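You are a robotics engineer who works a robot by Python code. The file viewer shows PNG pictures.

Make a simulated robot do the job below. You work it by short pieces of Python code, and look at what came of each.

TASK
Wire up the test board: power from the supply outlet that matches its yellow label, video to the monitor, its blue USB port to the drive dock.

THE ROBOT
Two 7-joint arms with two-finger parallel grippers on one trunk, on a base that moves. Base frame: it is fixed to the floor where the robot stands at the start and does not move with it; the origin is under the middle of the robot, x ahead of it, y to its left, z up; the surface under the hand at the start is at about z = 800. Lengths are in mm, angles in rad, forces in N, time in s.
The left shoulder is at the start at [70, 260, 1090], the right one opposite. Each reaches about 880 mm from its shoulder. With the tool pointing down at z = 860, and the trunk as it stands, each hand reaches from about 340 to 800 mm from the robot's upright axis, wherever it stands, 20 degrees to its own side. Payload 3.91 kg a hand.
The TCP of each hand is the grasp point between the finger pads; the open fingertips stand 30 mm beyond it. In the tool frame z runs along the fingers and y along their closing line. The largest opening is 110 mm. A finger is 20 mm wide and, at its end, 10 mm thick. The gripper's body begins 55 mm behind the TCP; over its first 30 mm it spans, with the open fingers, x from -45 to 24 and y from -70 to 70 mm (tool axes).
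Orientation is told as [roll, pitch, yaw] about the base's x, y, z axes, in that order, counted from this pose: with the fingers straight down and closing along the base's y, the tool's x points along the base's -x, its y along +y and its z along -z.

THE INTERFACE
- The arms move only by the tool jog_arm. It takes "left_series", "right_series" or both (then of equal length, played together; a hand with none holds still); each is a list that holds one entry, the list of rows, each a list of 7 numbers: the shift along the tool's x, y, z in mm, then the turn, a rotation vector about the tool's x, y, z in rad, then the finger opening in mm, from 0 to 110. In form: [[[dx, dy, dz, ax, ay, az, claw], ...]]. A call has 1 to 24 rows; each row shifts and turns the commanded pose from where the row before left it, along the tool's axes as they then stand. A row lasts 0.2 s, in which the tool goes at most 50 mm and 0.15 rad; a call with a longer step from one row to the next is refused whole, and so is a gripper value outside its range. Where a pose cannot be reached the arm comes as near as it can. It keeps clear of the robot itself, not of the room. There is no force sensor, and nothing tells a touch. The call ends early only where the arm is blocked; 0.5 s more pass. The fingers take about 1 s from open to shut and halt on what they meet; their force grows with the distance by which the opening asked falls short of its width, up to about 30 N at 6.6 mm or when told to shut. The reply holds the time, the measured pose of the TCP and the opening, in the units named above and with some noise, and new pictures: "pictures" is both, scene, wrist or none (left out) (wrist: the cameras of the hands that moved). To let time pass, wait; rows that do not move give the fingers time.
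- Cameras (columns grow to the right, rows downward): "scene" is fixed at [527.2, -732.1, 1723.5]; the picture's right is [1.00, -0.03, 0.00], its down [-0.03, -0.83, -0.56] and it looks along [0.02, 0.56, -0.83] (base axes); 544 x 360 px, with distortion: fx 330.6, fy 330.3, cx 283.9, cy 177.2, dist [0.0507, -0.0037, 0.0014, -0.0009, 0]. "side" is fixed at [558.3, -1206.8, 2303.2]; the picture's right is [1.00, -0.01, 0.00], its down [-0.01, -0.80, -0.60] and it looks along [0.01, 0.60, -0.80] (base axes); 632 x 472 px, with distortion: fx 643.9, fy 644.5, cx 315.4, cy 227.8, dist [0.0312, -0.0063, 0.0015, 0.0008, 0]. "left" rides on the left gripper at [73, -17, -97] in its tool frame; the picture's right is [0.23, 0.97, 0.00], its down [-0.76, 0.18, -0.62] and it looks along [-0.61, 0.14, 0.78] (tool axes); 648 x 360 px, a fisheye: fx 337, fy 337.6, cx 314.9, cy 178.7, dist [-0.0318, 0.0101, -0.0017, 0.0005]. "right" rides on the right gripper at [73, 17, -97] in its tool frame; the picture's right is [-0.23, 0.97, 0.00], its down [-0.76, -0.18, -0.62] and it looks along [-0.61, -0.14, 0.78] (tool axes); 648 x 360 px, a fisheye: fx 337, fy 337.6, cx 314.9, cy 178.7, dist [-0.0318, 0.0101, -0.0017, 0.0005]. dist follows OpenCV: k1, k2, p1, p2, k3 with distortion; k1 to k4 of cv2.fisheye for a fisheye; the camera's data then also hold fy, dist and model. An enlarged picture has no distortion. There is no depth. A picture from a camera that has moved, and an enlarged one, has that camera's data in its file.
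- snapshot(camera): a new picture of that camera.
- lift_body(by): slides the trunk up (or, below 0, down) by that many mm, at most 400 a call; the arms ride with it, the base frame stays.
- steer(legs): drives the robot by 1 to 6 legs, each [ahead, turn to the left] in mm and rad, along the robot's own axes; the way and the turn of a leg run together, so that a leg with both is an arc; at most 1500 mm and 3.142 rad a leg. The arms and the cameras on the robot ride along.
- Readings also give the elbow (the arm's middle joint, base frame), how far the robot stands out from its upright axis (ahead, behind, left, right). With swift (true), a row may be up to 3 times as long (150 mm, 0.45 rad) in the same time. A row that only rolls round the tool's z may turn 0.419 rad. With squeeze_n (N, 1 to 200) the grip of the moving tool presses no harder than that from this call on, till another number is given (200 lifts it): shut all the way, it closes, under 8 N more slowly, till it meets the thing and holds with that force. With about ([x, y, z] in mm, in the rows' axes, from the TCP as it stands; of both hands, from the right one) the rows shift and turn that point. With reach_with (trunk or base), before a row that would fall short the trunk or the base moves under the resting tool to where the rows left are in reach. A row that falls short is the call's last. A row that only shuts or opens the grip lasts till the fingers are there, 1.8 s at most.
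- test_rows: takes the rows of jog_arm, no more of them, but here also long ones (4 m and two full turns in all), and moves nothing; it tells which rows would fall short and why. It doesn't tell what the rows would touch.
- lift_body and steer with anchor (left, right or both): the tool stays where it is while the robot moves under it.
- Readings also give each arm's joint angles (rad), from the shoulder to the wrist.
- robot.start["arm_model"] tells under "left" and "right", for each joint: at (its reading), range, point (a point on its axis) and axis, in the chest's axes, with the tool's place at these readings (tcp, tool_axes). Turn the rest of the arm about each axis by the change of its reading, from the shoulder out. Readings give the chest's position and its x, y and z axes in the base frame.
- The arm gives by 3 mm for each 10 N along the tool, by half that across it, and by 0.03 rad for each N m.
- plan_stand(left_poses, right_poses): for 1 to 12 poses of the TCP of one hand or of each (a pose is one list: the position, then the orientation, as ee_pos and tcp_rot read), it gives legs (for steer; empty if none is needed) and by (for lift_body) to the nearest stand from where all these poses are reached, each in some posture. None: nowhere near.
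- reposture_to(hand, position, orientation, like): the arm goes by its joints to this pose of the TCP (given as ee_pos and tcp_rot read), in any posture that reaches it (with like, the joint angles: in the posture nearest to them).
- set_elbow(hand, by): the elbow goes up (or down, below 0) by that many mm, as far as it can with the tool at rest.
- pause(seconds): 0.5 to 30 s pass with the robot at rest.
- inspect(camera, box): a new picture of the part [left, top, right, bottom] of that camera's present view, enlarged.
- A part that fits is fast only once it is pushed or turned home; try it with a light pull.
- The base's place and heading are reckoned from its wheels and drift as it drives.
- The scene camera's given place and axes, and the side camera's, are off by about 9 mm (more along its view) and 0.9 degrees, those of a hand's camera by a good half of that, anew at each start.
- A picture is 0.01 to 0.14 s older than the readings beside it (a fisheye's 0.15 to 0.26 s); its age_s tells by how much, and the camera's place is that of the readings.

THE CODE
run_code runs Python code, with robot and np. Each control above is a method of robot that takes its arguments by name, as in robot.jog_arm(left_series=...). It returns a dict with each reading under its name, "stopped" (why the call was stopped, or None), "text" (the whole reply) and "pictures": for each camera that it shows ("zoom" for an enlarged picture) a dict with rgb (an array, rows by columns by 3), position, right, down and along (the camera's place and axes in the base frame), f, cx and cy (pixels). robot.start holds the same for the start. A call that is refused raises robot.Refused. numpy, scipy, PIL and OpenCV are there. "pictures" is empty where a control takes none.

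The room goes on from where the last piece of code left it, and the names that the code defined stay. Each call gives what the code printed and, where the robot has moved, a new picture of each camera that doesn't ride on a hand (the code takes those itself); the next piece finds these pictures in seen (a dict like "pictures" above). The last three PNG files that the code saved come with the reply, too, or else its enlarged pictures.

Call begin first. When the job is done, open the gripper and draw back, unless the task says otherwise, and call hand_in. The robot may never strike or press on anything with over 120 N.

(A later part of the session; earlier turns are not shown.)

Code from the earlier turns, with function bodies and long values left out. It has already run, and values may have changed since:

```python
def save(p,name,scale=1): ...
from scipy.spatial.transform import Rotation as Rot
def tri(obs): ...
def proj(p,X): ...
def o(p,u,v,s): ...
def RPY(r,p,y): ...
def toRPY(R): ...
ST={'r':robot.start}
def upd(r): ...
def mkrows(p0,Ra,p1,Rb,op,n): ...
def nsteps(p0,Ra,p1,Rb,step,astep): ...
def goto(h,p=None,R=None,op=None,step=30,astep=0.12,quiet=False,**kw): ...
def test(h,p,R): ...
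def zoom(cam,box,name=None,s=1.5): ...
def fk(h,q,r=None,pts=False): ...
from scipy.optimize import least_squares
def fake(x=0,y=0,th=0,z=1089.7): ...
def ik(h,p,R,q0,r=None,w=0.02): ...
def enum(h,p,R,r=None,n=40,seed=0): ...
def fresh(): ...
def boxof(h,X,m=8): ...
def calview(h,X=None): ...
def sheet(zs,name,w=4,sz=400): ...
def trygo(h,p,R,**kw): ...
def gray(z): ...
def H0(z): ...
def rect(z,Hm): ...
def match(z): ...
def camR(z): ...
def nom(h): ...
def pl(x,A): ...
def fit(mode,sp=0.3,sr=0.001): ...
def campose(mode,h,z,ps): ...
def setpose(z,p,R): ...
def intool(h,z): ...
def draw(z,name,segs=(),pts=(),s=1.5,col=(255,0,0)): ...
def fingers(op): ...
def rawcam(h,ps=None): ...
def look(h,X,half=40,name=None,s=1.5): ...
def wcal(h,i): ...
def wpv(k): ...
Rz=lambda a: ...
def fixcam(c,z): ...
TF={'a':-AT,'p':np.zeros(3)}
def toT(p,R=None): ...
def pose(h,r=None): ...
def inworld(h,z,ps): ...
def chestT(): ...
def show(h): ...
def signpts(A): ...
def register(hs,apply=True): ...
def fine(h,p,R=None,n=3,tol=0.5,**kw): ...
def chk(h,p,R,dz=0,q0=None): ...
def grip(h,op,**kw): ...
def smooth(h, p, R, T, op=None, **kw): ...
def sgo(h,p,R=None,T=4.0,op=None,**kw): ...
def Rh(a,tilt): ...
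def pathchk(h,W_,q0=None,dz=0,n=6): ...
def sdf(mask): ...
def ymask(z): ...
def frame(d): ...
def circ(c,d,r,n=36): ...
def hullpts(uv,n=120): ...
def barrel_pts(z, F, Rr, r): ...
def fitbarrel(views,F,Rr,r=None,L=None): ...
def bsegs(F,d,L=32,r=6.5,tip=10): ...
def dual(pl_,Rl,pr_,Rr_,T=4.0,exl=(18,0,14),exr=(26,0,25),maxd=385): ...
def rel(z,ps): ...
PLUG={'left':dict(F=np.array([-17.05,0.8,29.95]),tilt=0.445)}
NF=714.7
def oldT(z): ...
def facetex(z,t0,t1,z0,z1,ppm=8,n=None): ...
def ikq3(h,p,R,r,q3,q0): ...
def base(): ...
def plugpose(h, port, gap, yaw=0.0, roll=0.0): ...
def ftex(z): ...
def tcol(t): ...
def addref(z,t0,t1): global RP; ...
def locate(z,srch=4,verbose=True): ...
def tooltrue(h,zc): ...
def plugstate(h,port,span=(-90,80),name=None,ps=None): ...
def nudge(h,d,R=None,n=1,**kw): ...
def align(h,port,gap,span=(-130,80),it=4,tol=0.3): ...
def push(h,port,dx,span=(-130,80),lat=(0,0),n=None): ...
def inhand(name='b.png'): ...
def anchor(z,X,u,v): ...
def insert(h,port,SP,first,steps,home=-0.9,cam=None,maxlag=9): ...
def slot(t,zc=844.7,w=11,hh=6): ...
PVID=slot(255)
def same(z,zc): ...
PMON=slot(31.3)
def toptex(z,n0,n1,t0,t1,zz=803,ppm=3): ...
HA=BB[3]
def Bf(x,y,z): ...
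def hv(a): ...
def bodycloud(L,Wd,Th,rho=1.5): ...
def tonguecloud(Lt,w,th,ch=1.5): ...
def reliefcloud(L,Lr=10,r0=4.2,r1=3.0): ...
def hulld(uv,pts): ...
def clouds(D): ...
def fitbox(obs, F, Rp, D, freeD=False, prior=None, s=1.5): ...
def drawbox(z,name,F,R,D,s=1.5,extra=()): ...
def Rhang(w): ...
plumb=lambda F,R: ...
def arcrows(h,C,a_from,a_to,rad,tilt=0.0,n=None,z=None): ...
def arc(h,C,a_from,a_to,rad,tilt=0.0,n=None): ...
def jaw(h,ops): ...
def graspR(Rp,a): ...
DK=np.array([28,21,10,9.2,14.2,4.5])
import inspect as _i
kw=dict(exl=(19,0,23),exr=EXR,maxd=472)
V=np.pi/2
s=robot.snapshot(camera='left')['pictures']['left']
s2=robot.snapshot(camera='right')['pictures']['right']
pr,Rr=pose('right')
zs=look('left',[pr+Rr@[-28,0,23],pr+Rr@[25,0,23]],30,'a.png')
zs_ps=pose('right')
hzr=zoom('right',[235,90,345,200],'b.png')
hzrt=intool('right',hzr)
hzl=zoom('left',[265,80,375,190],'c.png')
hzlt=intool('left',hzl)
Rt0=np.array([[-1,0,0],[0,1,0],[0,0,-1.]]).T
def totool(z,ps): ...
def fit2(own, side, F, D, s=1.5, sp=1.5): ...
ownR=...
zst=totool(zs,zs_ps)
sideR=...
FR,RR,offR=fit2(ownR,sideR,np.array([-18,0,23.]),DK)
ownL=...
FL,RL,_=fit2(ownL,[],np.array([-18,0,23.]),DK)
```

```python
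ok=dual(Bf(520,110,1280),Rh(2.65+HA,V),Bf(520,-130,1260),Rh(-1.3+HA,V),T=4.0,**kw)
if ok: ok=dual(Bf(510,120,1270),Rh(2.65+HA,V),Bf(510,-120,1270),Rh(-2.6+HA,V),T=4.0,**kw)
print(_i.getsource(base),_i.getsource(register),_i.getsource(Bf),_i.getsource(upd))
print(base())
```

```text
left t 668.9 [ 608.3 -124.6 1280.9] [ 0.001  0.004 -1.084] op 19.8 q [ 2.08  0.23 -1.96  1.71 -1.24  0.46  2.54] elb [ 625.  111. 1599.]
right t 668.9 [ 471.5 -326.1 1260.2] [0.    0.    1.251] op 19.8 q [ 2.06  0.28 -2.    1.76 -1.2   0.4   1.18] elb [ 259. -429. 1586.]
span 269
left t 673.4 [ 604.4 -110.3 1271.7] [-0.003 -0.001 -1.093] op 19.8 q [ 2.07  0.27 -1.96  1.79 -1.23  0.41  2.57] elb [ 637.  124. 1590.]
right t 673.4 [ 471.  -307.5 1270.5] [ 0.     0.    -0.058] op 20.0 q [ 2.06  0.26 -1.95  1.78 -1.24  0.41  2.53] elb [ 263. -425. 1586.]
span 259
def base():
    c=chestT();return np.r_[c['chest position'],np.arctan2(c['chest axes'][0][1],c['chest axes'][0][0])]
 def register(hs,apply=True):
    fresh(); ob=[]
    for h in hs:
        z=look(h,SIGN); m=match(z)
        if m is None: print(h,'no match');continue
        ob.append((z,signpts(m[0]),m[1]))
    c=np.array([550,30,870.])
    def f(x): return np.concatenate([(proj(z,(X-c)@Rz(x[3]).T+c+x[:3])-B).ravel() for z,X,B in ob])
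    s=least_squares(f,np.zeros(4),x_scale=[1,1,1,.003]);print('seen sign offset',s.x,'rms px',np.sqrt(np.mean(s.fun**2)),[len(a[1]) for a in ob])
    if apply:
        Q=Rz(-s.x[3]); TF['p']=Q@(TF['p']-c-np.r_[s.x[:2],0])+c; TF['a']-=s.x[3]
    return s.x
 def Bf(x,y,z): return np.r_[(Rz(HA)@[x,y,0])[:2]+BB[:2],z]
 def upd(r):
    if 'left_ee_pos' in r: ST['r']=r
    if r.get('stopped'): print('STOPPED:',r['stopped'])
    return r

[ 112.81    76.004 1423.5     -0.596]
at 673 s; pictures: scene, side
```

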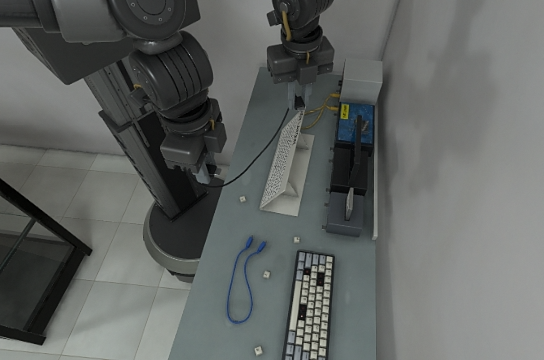

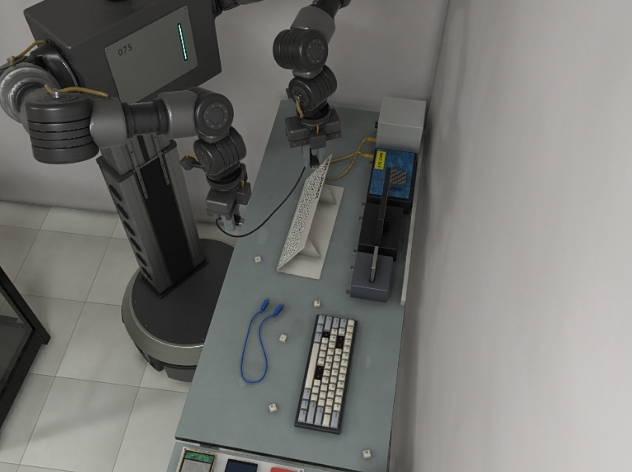

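```python
r=upd(robot.steer(legs=[[0,0.59]]))
robot.pause(seconds=2);fresh();print(base());show('left');show('right')
sheet([robot.snapshot(camera=h)['pictures'][h] for h in('left','right')],'a.png',2,648) if False else None
save(robot.snapshot(camera='left')['pictures']['left'],'a.png',1.5);save(robot.snapshot(camera='right')['pictures']['right'],'b.png',1.5)
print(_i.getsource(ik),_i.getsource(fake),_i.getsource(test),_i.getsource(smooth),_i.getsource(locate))
```

```text
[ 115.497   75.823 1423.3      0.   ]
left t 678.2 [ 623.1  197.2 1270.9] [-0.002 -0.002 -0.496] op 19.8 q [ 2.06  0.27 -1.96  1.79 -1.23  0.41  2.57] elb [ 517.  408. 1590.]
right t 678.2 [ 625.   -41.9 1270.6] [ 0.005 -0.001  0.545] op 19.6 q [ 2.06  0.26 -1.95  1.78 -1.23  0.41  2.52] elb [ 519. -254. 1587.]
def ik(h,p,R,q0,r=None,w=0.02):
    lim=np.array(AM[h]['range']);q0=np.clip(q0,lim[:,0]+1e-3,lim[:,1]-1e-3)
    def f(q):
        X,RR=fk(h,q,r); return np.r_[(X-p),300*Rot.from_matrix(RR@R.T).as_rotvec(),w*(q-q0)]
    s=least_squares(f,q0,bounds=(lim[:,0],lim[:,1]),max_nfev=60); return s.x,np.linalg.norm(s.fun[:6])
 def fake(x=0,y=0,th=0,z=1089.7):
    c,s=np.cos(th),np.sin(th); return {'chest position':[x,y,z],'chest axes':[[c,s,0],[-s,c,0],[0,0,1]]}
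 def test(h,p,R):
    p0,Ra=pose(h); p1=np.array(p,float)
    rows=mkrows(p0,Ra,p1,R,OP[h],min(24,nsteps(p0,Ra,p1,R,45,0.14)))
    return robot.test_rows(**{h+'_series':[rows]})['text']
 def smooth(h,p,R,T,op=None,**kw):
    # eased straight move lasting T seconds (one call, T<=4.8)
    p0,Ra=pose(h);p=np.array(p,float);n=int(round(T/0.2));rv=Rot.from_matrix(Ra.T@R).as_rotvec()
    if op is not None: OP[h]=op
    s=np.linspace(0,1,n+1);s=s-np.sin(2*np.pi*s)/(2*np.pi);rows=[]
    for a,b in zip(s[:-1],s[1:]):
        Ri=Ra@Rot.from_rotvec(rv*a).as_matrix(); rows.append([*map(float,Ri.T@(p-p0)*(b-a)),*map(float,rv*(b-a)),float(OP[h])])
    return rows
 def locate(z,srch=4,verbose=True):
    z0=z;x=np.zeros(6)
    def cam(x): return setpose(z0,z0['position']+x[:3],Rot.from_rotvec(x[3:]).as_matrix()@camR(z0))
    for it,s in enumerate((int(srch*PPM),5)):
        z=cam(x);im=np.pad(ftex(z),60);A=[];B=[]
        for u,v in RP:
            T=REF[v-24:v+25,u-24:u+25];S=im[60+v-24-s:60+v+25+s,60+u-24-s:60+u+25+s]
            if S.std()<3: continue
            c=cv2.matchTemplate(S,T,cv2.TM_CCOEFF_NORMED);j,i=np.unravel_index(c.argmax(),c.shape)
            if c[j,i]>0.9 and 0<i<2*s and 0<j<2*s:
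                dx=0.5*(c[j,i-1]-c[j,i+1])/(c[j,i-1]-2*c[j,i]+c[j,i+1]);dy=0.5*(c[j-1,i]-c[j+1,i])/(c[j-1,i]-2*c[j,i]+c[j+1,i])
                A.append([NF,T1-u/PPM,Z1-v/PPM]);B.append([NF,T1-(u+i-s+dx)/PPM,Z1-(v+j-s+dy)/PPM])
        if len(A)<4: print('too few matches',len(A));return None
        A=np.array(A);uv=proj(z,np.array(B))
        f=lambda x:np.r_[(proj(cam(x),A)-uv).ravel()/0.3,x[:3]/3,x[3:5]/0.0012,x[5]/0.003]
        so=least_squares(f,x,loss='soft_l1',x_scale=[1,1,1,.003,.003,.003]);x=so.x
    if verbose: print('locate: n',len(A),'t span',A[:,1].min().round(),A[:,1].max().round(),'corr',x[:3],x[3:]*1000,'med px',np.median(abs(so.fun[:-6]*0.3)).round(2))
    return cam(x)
at 678 s; pictures: scene, side, a.png, b.png
```

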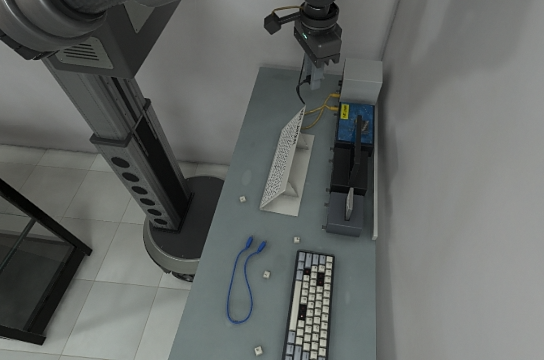

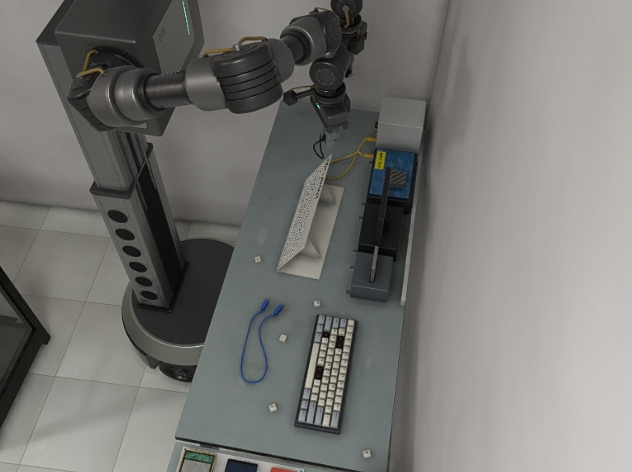

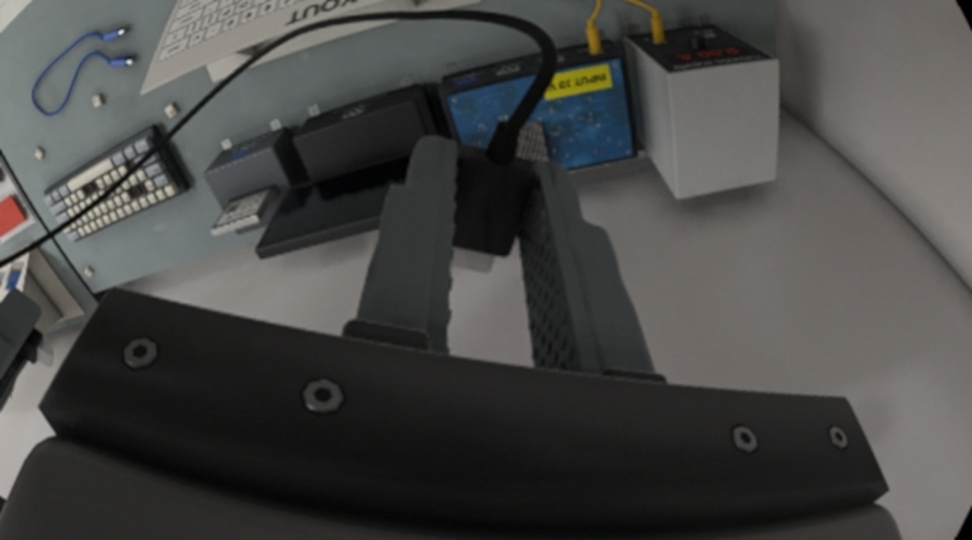

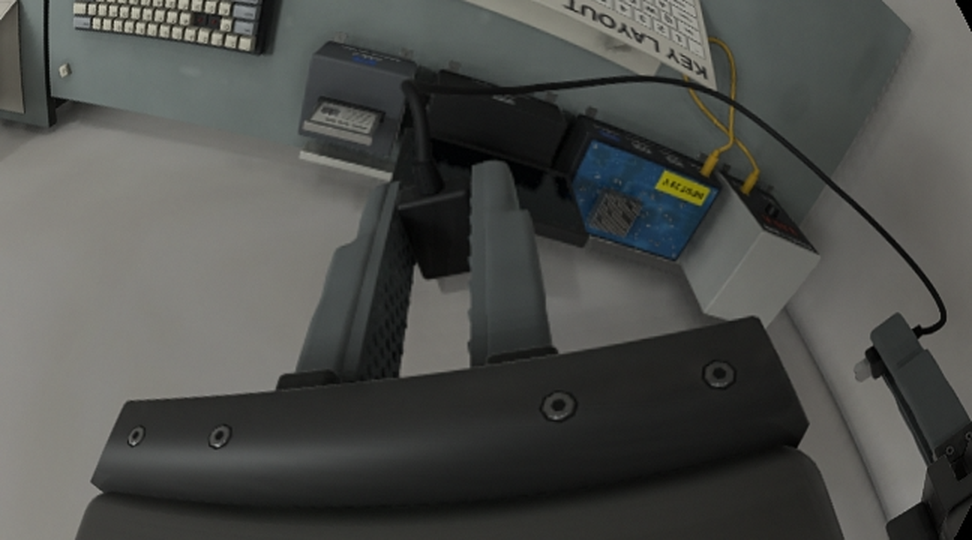

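```python
HA=0.0;BB=base()[:2].copy()
ok=dual([520,220,1270],RPY(0,0,-.55),[520,-100,1270],RPY(0,0,.55),T=3.0,**kw)
upd(robot.lift_body(by=-110));robot.pause(seconds=2);fresh();show('left');show('right');print(base())
x=register(['left','right']);print(TF)
print(register(['left','right'],apply=False))
```

```text
left t 681.5 [ 521.8  219.  1267.7] [ 0.    -0.001 -0.547] op 19.8 q [ 2.1   0.38 -1.85  2.24 -1.21  0.34  2.87] elb [ 500.  450. 1597.]
right t 681.5 [ 516.6 -101.4 1269.9] [-0.005  0.001  0.553] op 19.6 q [ 2.12  0.47 -1.87  2.28 -1.23  0.34  2.82] elb [ 488. -329. 1596.]
span 340
left t 685.8 [ 521.2  217.7 1158.3] [ 0.002  0.001 -0.547] op 19.8 q [ 2.1   0.38 -1.86  2.24 -1.2   0.34  2.87] elb [ 501.  452. 1487.]
right t 685.8 [ 520.3 -101.3 1159.8] [-0.005  0.001  0.553] op 19.6 q [ 2.12  0.47 -1.87  2.28 -1.23  0.34  2.81] elb [ 490. -331. 1488.]
[ 113.554   75.336 1313.5      0.   ]
seen sign offset [ 0.44   0.359 -0.658 -0.   ] rms px 0.6822941936554539 [210, 221]
{'a': np.float64(0.1961311016957266), 'p': array([3.046, 1.696, 0.   ])}
seen sign offset [ 0.026 -0.007 -0.615  0.   ] rms px 0.6776782774910113 [209, 222]
[ 0.026 -0.007 -0.615  0.   ]
at 687 s; pictures: scene, side, 848_zoom.png, 850_zoom.png, 851_zoom.png
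```

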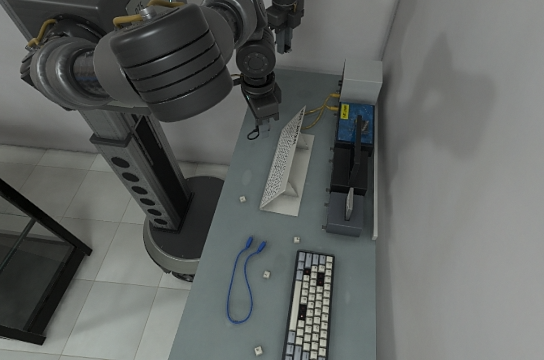

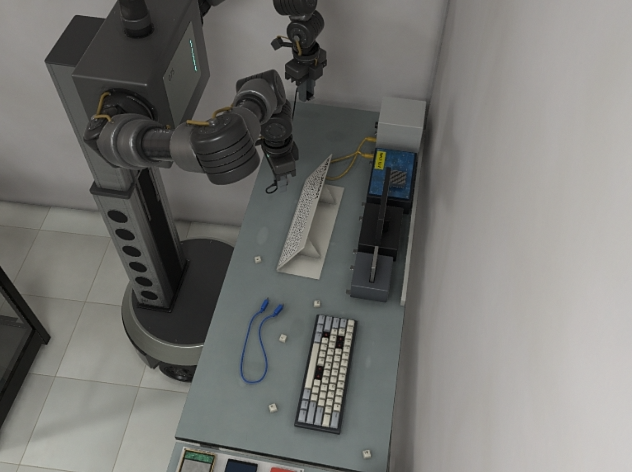

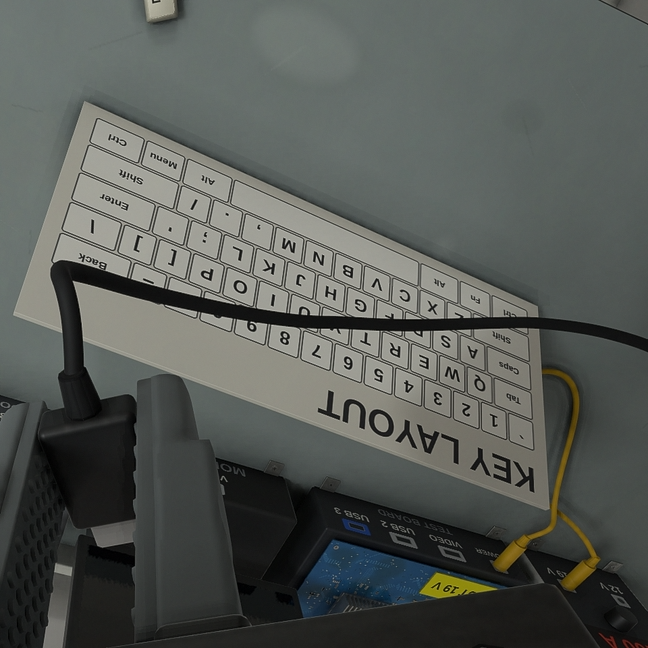

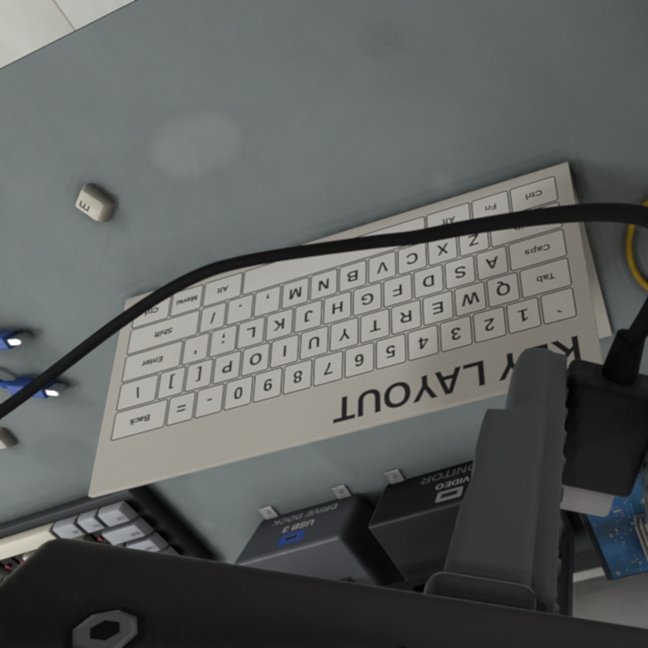

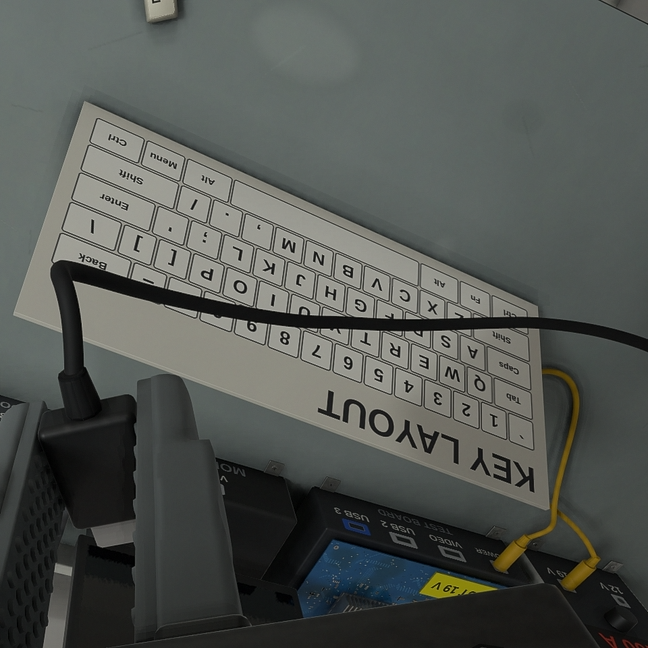

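```python
ok=dual([690,280,1160],RPY(0,0,-.35),[690,-45,1160],RPY(0,0,.35),T=4.6,**kw)
robot.pause(seconds=2);fresh()
for h,P in(('left',PVID),('right',PMON)):
    for tz in (1313,1250,1200,1145):
        q0=np.array(ST['r'][h+'_joints']) if h+'_joints' in ST['r'] else None
print([k for k in ST['r'].keys()])
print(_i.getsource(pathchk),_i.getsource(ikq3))
```

```text
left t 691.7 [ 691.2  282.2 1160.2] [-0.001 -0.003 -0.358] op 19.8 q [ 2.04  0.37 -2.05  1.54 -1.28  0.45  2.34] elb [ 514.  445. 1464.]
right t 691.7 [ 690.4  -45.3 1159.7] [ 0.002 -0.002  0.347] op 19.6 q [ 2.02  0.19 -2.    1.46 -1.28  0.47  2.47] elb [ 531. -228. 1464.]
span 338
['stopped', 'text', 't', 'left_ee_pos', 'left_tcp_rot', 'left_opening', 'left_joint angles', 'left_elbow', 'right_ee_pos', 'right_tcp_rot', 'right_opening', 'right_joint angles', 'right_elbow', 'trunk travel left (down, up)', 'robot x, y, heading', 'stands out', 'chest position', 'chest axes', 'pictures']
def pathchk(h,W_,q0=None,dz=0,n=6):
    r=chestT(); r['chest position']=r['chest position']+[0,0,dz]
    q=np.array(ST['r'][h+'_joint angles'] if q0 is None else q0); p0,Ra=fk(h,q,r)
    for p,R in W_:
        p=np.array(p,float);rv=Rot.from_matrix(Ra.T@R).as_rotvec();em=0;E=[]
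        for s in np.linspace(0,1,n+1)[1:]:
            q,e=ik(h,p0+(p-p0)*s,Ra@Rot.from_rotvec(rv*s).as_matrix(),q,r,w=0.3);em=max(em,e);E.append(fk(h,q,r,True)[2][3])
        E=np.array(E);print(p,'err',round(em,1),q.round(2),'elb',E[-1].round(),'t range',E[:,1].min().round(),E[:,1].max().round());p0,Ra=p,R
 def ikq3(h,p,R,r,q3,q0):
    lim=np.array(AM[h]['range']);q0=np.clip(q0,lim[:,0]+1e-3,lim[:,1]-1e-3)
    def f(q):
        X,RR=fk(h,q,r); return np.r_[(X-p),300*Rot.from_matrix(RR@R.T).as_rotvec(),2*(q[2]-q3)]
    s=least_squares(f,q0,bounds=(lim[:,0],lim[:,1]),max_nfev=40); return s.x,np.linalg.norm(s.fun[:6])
at 694 s; pictures: scene, side
```

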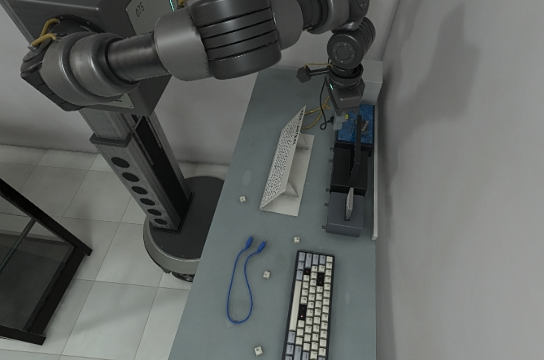

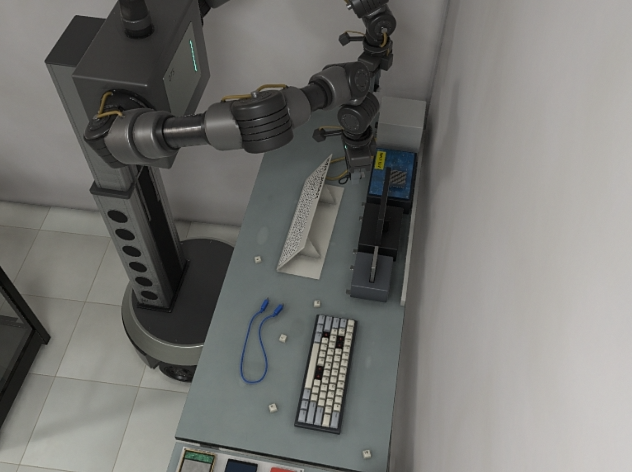

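```python
ok=dual([688,255,1160],RPY(0,0,0),[688,0,1160],RPY(0,0,.1),T=3.0,**kw)
upd(robot.lift_body(by=-150));robot.pause(seconds=1.5);fresh();show('left');show('right');print(base())
zoom('side',[270,110,430,270],'a.png');
save(robot.snapshot(camera='left')['pictures']['left'],'b.png',1.5);save(robot.snapshot(camera='right')['pictures']['right'],'c.png',1.5)
```

```text
left t 698.2 [ 688.3  254.8 1160.9] [-0.001  0.002  0.001] op 19.8 q [ 2.04  0.31 -2.05  1.53 -1.26  0.46  2.76] elb [ 516.  425. 1471.]
right t 698.2 [ 687.8    0.6 1160.5] [0.    0.006 0.101] op 19.6 q [ 2.02  0.07 -2.01  1.39 -1.25  0.51  2.76] elb [ 532. -187. 1466.]
span 257
left t 702.6 [ 687.7  253.2 1011.1] [-0.001  0.002  0.001] op 19.8 q [ 2.05  0.3  -2.06  1.54 -1.25  0.47  2.76] elb [ 519.  424. 1324.]
right t 702.6 [ 687.3    0.  1010.1] [-0.     0.004  0.103] op 19.6 q [ 2.02  0.07 -2.03  1.39 -1.24  0.52  2.78] elb [ 533. -184. 1316.]
[ 114.965   75.215 1164.4      0.001]
at 703 s; pictures: scene, side, a.png, b.png, c.png
```

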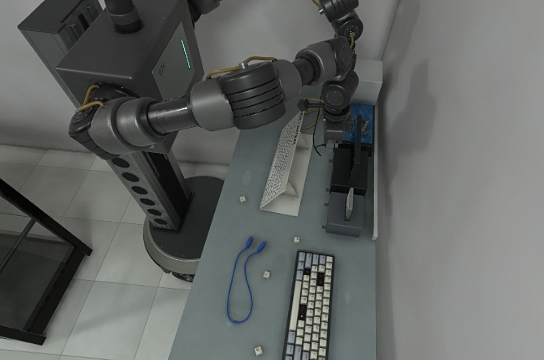

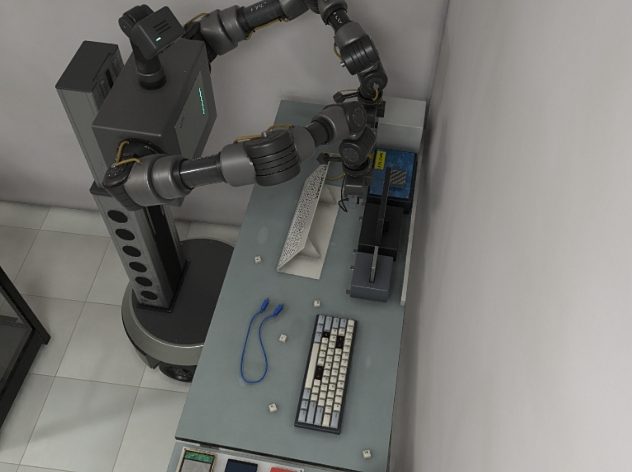

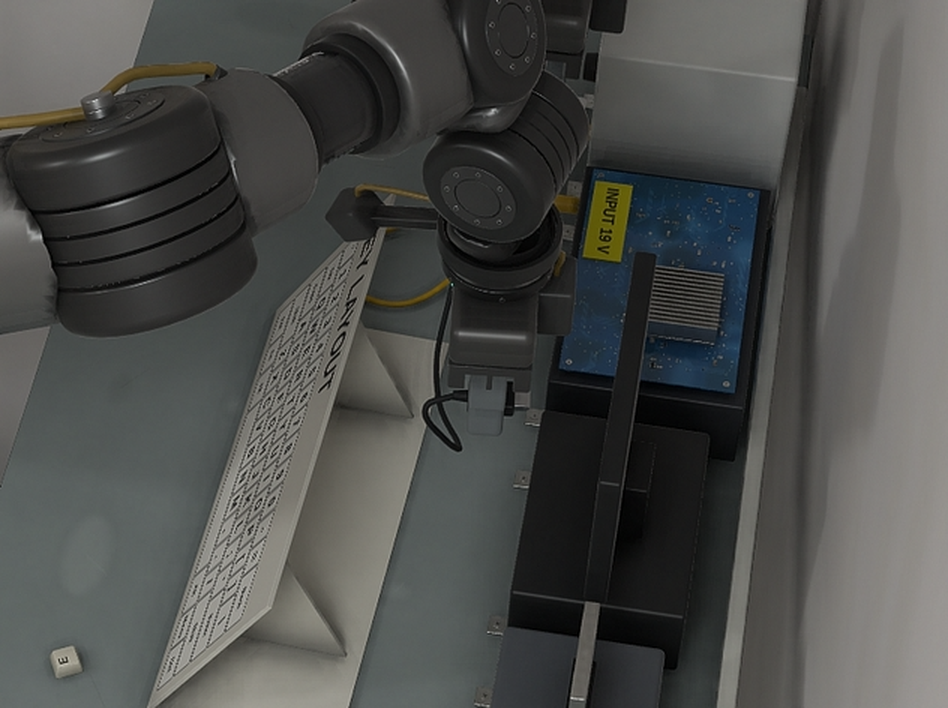

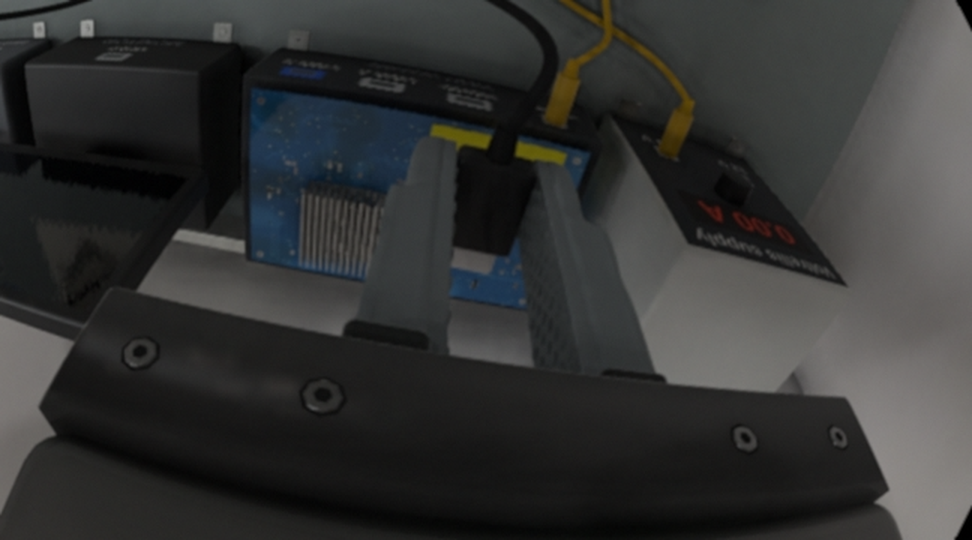

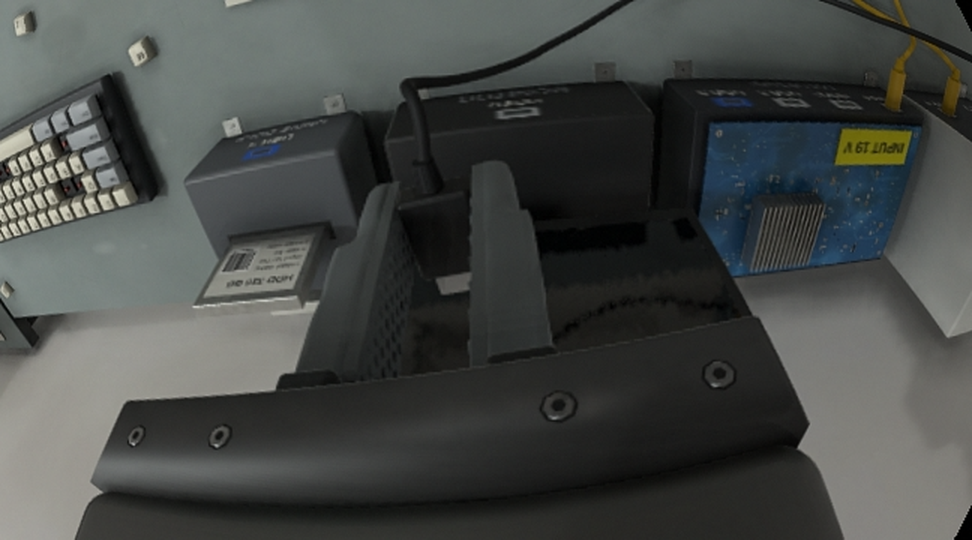

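```python
PLUG['left']=dict(F=np.array([-17.5,0.4,22.4]),tilt=0.0);PLUG['right']=dict(F=np.array([-18.0,-0.3,19.0]),tilt=0.0)
upd(robot.lift_body(by=-20));fresh()
ok=dual([680,255,940],RPY(0,0,0),[680,15,950],RPY(0,0,.2),T=3.0,**kw)
if ok: ok=dual([674,255,890],RPY(0,0,0),[676,25,920],RPY(0,0,.3),T=3.0,**kw)
robot.pause(seconds=1);fresh()
zoom('side',[270,110,430,270],'a.png')
st=plugstate('left',PVID,(-110,60),'b.png')
save(robot.snapshot(camera='right')['pictures']['right'],'c.png',1.5)
```

```text
left t 707.4 [680.9 256.1 940. ] [-0.001  0.004  0.001] op 19.8 q [ 1.95  0.33 -2.06  1.58 -1.21  0.36  2.8 ] elb [ 530.  433. 1266.]
right t 707.4 [681.   16.1 951. ] [0.    0.    0.193] op 19.6 q [ 1.95  0.05 -2.02  1.42 -1.2   0.44  2.74] elb [ 540. -178. 1271.]
span 244
left t 710.5 [673.2 255.1 889.8] [-0.001  0.004  0.001] op 19.8 q [ 1.87  0.33 -2.09  1.61 -1.14  0.27  2.84] elb [ 538.  434. 1240.]
right t 710.5 [677.1  24.9 919.1] [-0.002  0.004  0.304] op 19.6 q [ 1.9   0.03 -2.04  1.42 -1.16  0.4   2.66] elb [ 548. -168. 1253.]
span 238
locate: n 26 t span 156.0 222.0 corr [ 1.755 -0.117 -1.144] [-0.615  0.25  -1.31 ] med px 0.05
front-port [-22.39   0.69  21.27] tip lateral [ 0.69 21.24] dir yaw/pitch [ 0.    -0.003] roll -0.002 | true-read [ 1.55  0.53 -1.49]
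at 712 s; pictures: scene, side, a.png, b.png, c.png
```

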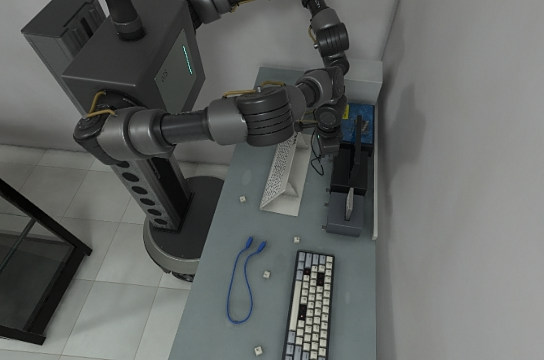

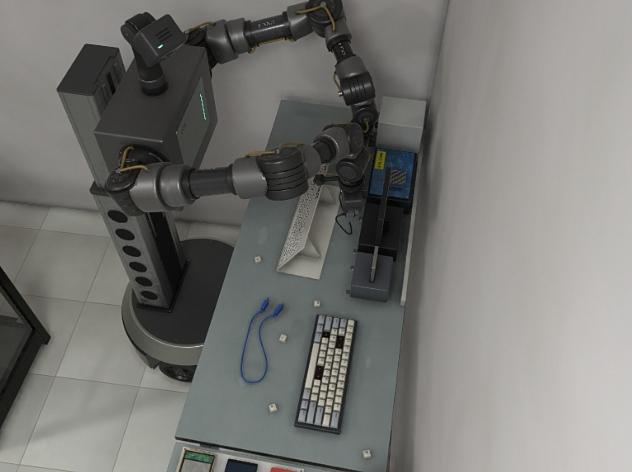

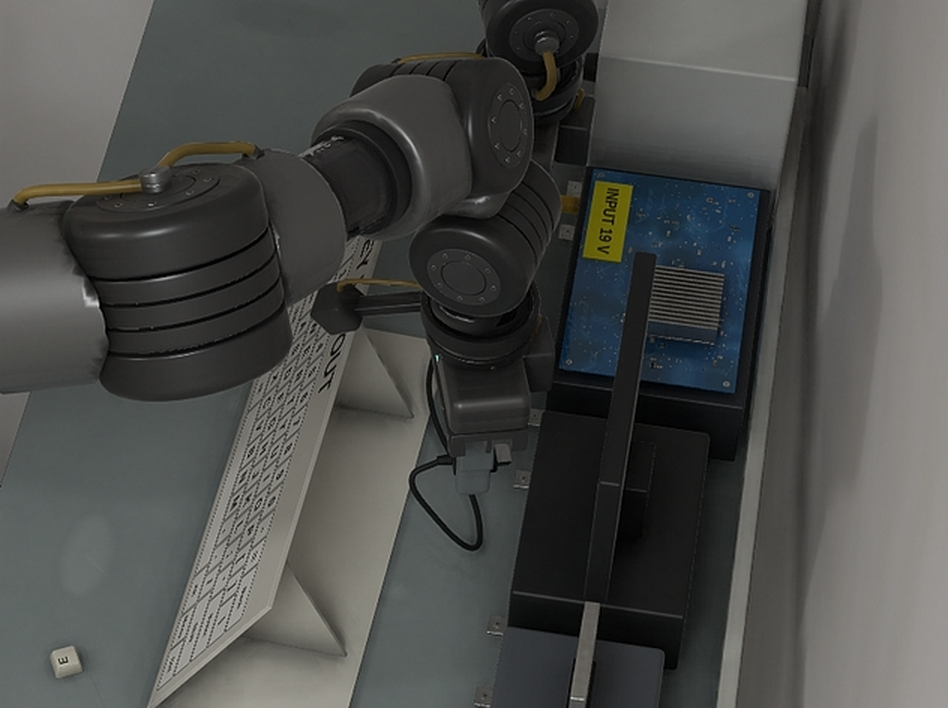

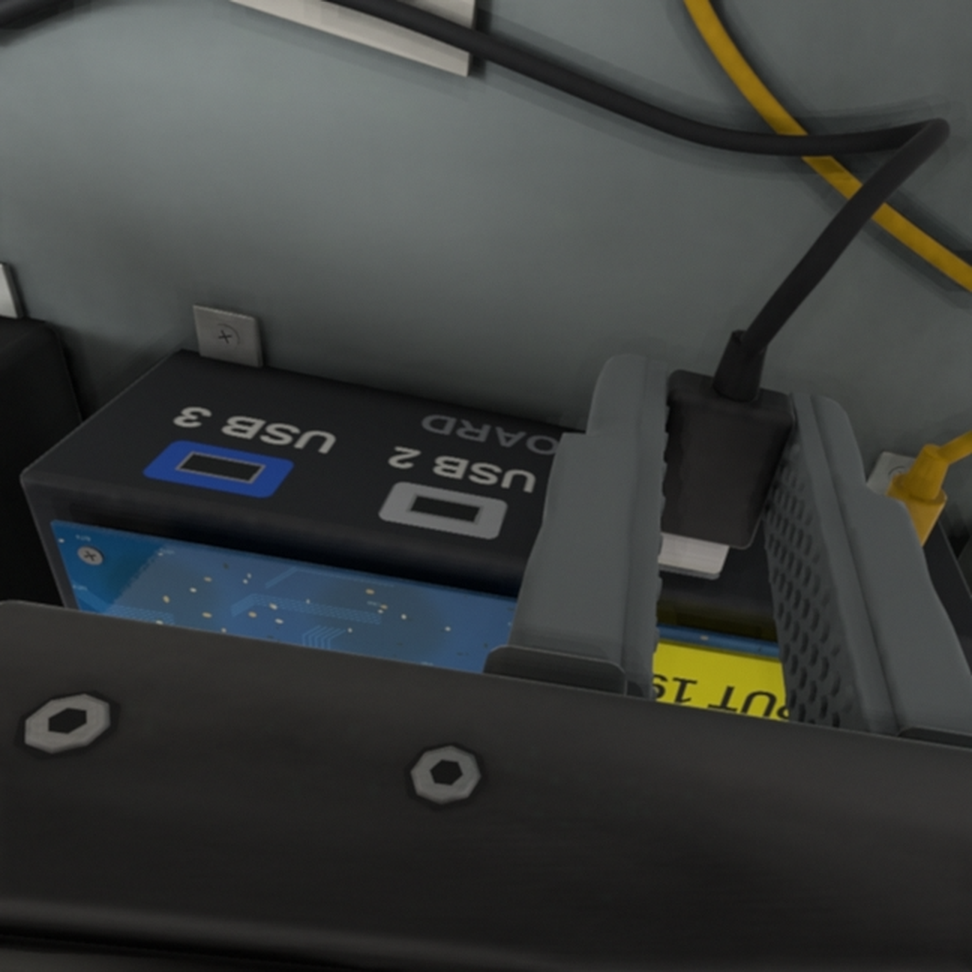

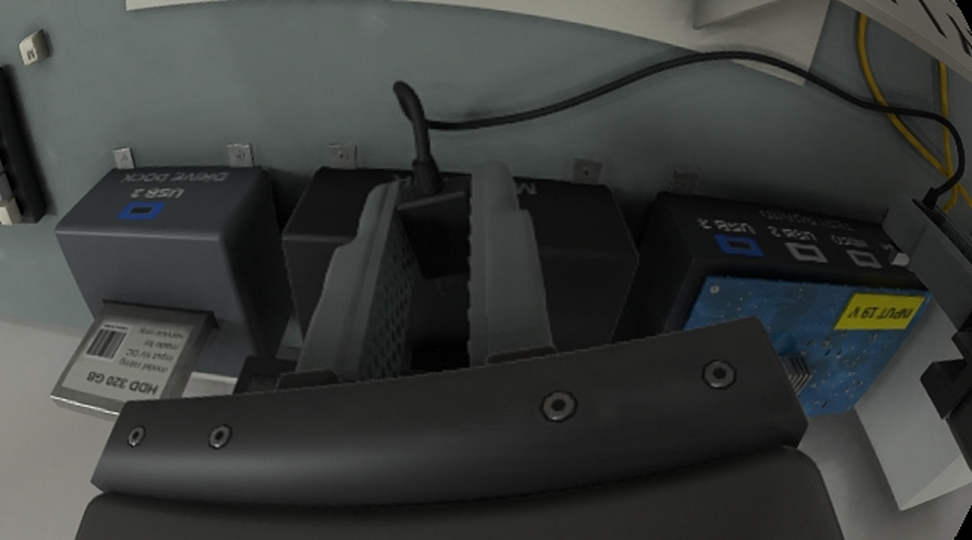

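```python
SP=(-110,60)
st=align('left',PVID,20,SP,it=3)
fresh()
zr=locate(look('right',[[NF,150,812],[NF,265,855],[690,255,845]],name='c.png'))
zrr=look('right',[PVID+[-25,0,0],PVID+[0,0,0]],20,'a.png')
hzl=zoom('left',[265,80,375,190],'b.png');hzlt=intool('left',hzl)
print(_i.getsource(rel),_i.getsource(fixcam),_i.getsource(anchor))
```

```text
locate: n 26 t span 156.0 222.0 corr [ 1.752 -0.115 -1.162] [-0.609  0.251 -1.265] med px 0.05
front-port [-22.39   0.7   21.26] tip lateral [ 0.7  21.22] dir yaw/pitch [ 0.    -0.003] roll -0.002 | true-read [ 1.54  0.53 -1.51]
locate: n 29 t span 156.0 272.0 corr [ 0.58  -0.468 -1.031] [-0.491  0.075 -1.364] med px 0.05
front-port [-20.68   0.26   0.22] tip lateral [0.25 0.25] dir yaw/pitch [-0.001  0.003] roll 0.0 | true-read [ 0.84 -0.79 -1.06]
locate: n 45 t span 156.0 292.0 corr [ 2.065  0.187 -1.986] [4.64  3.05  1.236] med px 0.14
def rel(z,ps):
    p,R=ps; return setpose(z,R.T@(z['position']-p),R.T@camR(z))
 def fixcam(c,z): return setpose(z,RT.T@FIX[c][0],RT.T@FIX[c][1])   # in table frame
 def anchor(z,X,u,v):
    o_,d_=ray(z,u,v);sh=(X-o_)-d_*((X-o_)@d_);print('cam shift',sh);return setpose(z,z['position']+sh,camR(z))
at 715 s; pictures: scene, side, c.png, a.png, b.png
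```

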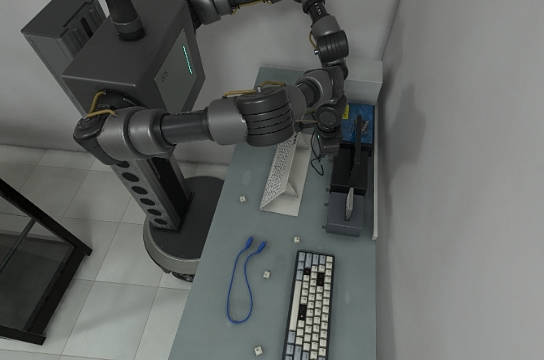

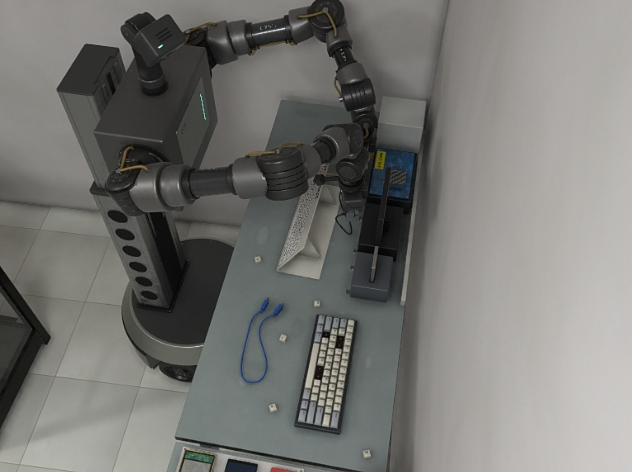

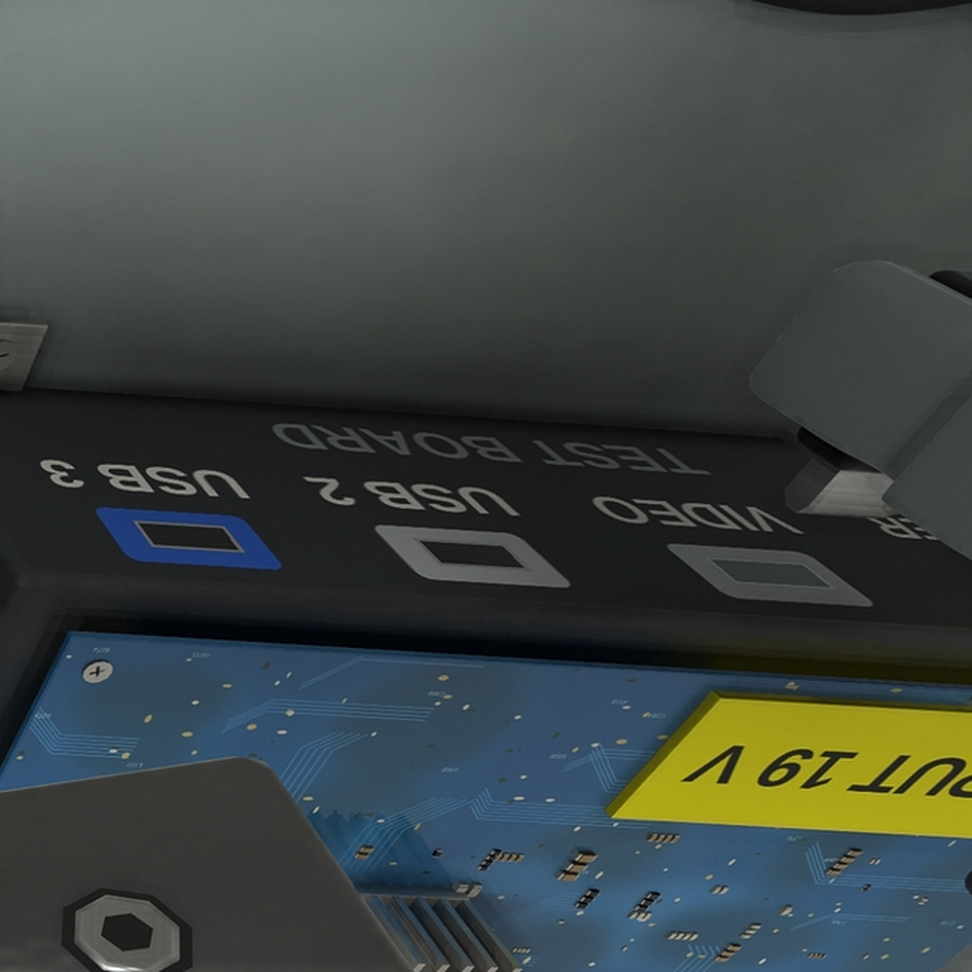

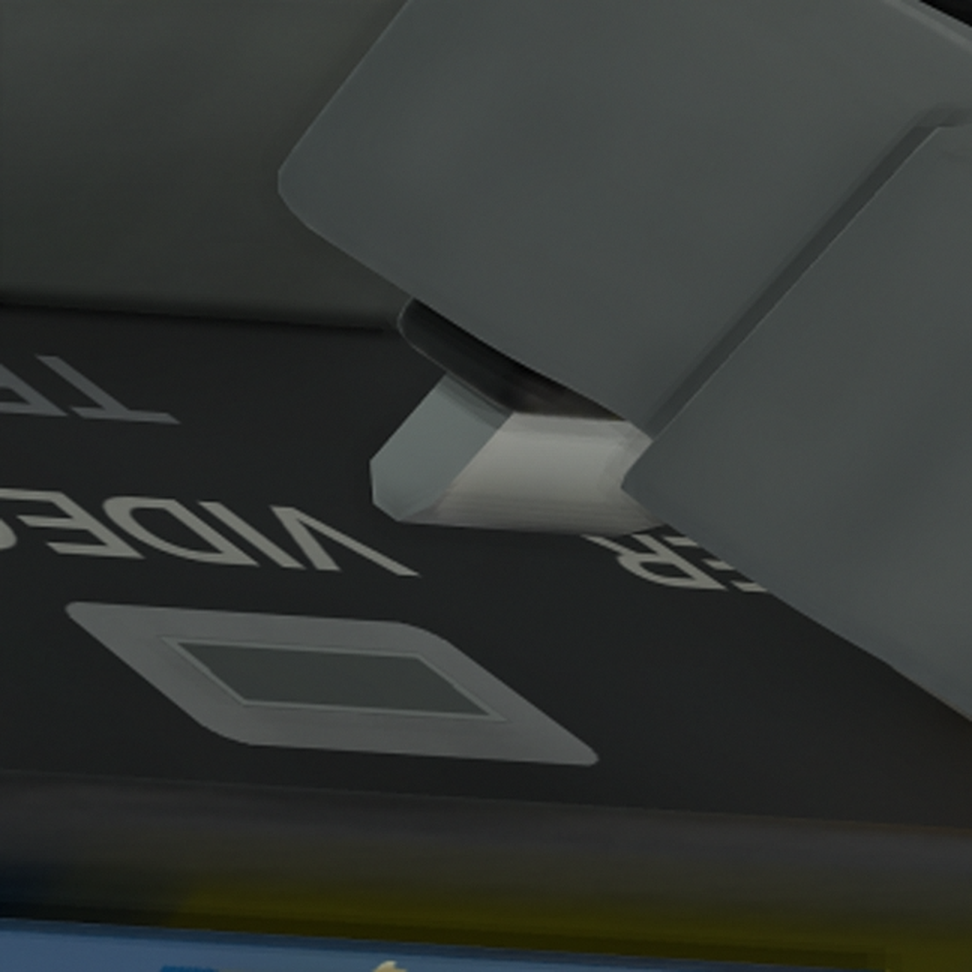

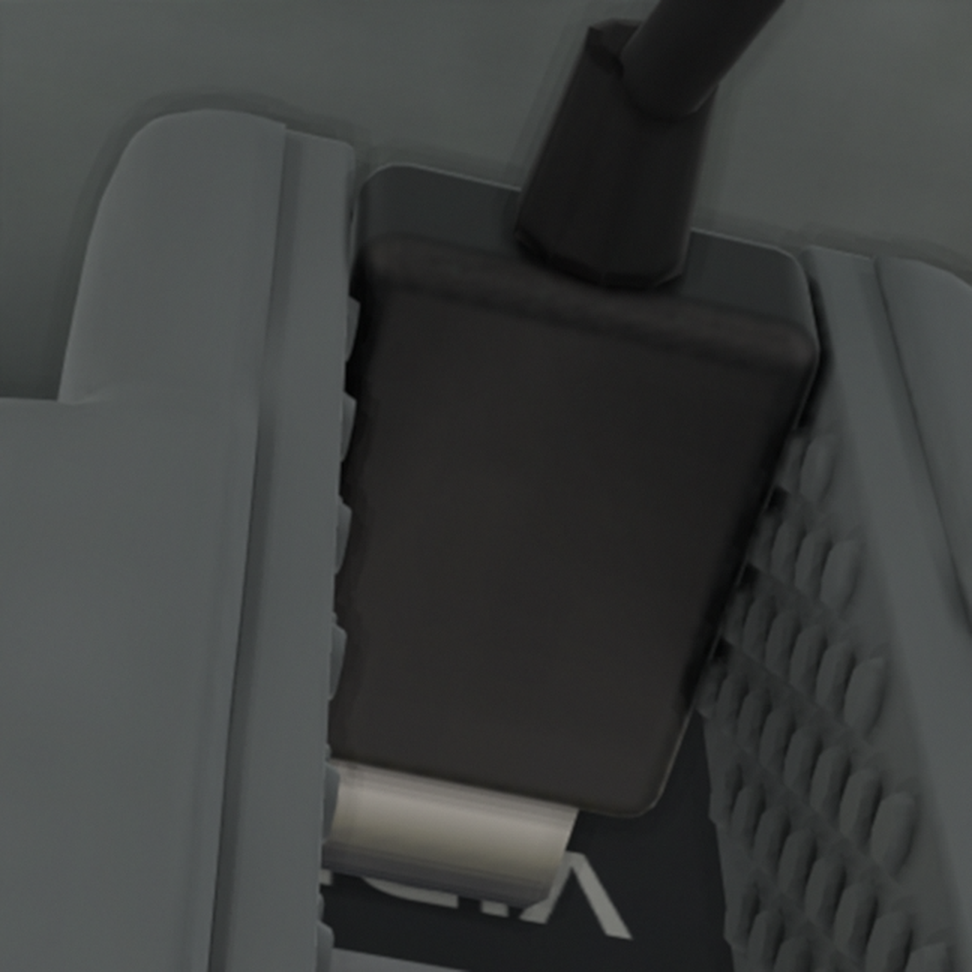

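```python
za=anchor(zrr,PVID,(333+.5)/1.5-.5,(679+.5)/1.5-.5)
print((proj(za,PVID+np.array([[0,a*7.6,b*2.8] for a,b in((-1,-1),(1,-1),(1,1),(-1,1))]))+.5)*1.5-.5)
zt=rel(za,(st['p'],st['R']))
sideL=[(zt,'t',[(447,374),(410,416),(371,460),(372,497),(395,520),(500,529),(600,533),(655,527)]),(zt,'b',[(398,322),(405,343),(425,360),(410,300)])]
ownL=[(hzlt,'b',[(400,164),(450,172),(490,181),(720,236),(775,248),(803,275),(816,340),(812,370),(700,680),(660,790),(625,817),(560,804),(450,783),(350,763),(360,190)]),
      (hzlt,'t',[(577,812),(558,868),(545,895),(522,907),(430,890),(330,871)])]
DK2=[27.6,20.6,9.9,9.0,13.9,4.4]
for D in (DK,DK2): FL,RL,off=fit2(ownL,sideL,np.array([-18,0,23.]),D,sp=0.15)
drawbox(zt,'a.png',FL+off,RL,DK2);drawbox(hzlt,'b.png',FL,RL,DK2)
```

```text
cam shift [ 0.639 -0.557 -0.299]
[[177.678 643.315]
 [416.533 658.935]
 [491.021 715.305]
 [247.547 699.526]]
F [-17.27   0.35  22.14] dir [-1.    -0.008  0.021] wide [-0.007  1.     0.024] off [ 0.15  0.18 -0.08] rms 0.179 sd [0.212 0.103 0.311 0.008 0.009 0.004]
F [-17.01   0.44  21.81] dir [-1.    -0.011 -0.006] wide [-0.011  1.     0.01 ] off [-0.09 -0.18  0.16] rms 0.216 sd [0.182 0.089 0.255 0.008 0.011 0.004]
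at 715 s; pictures: a.png, b.png
```

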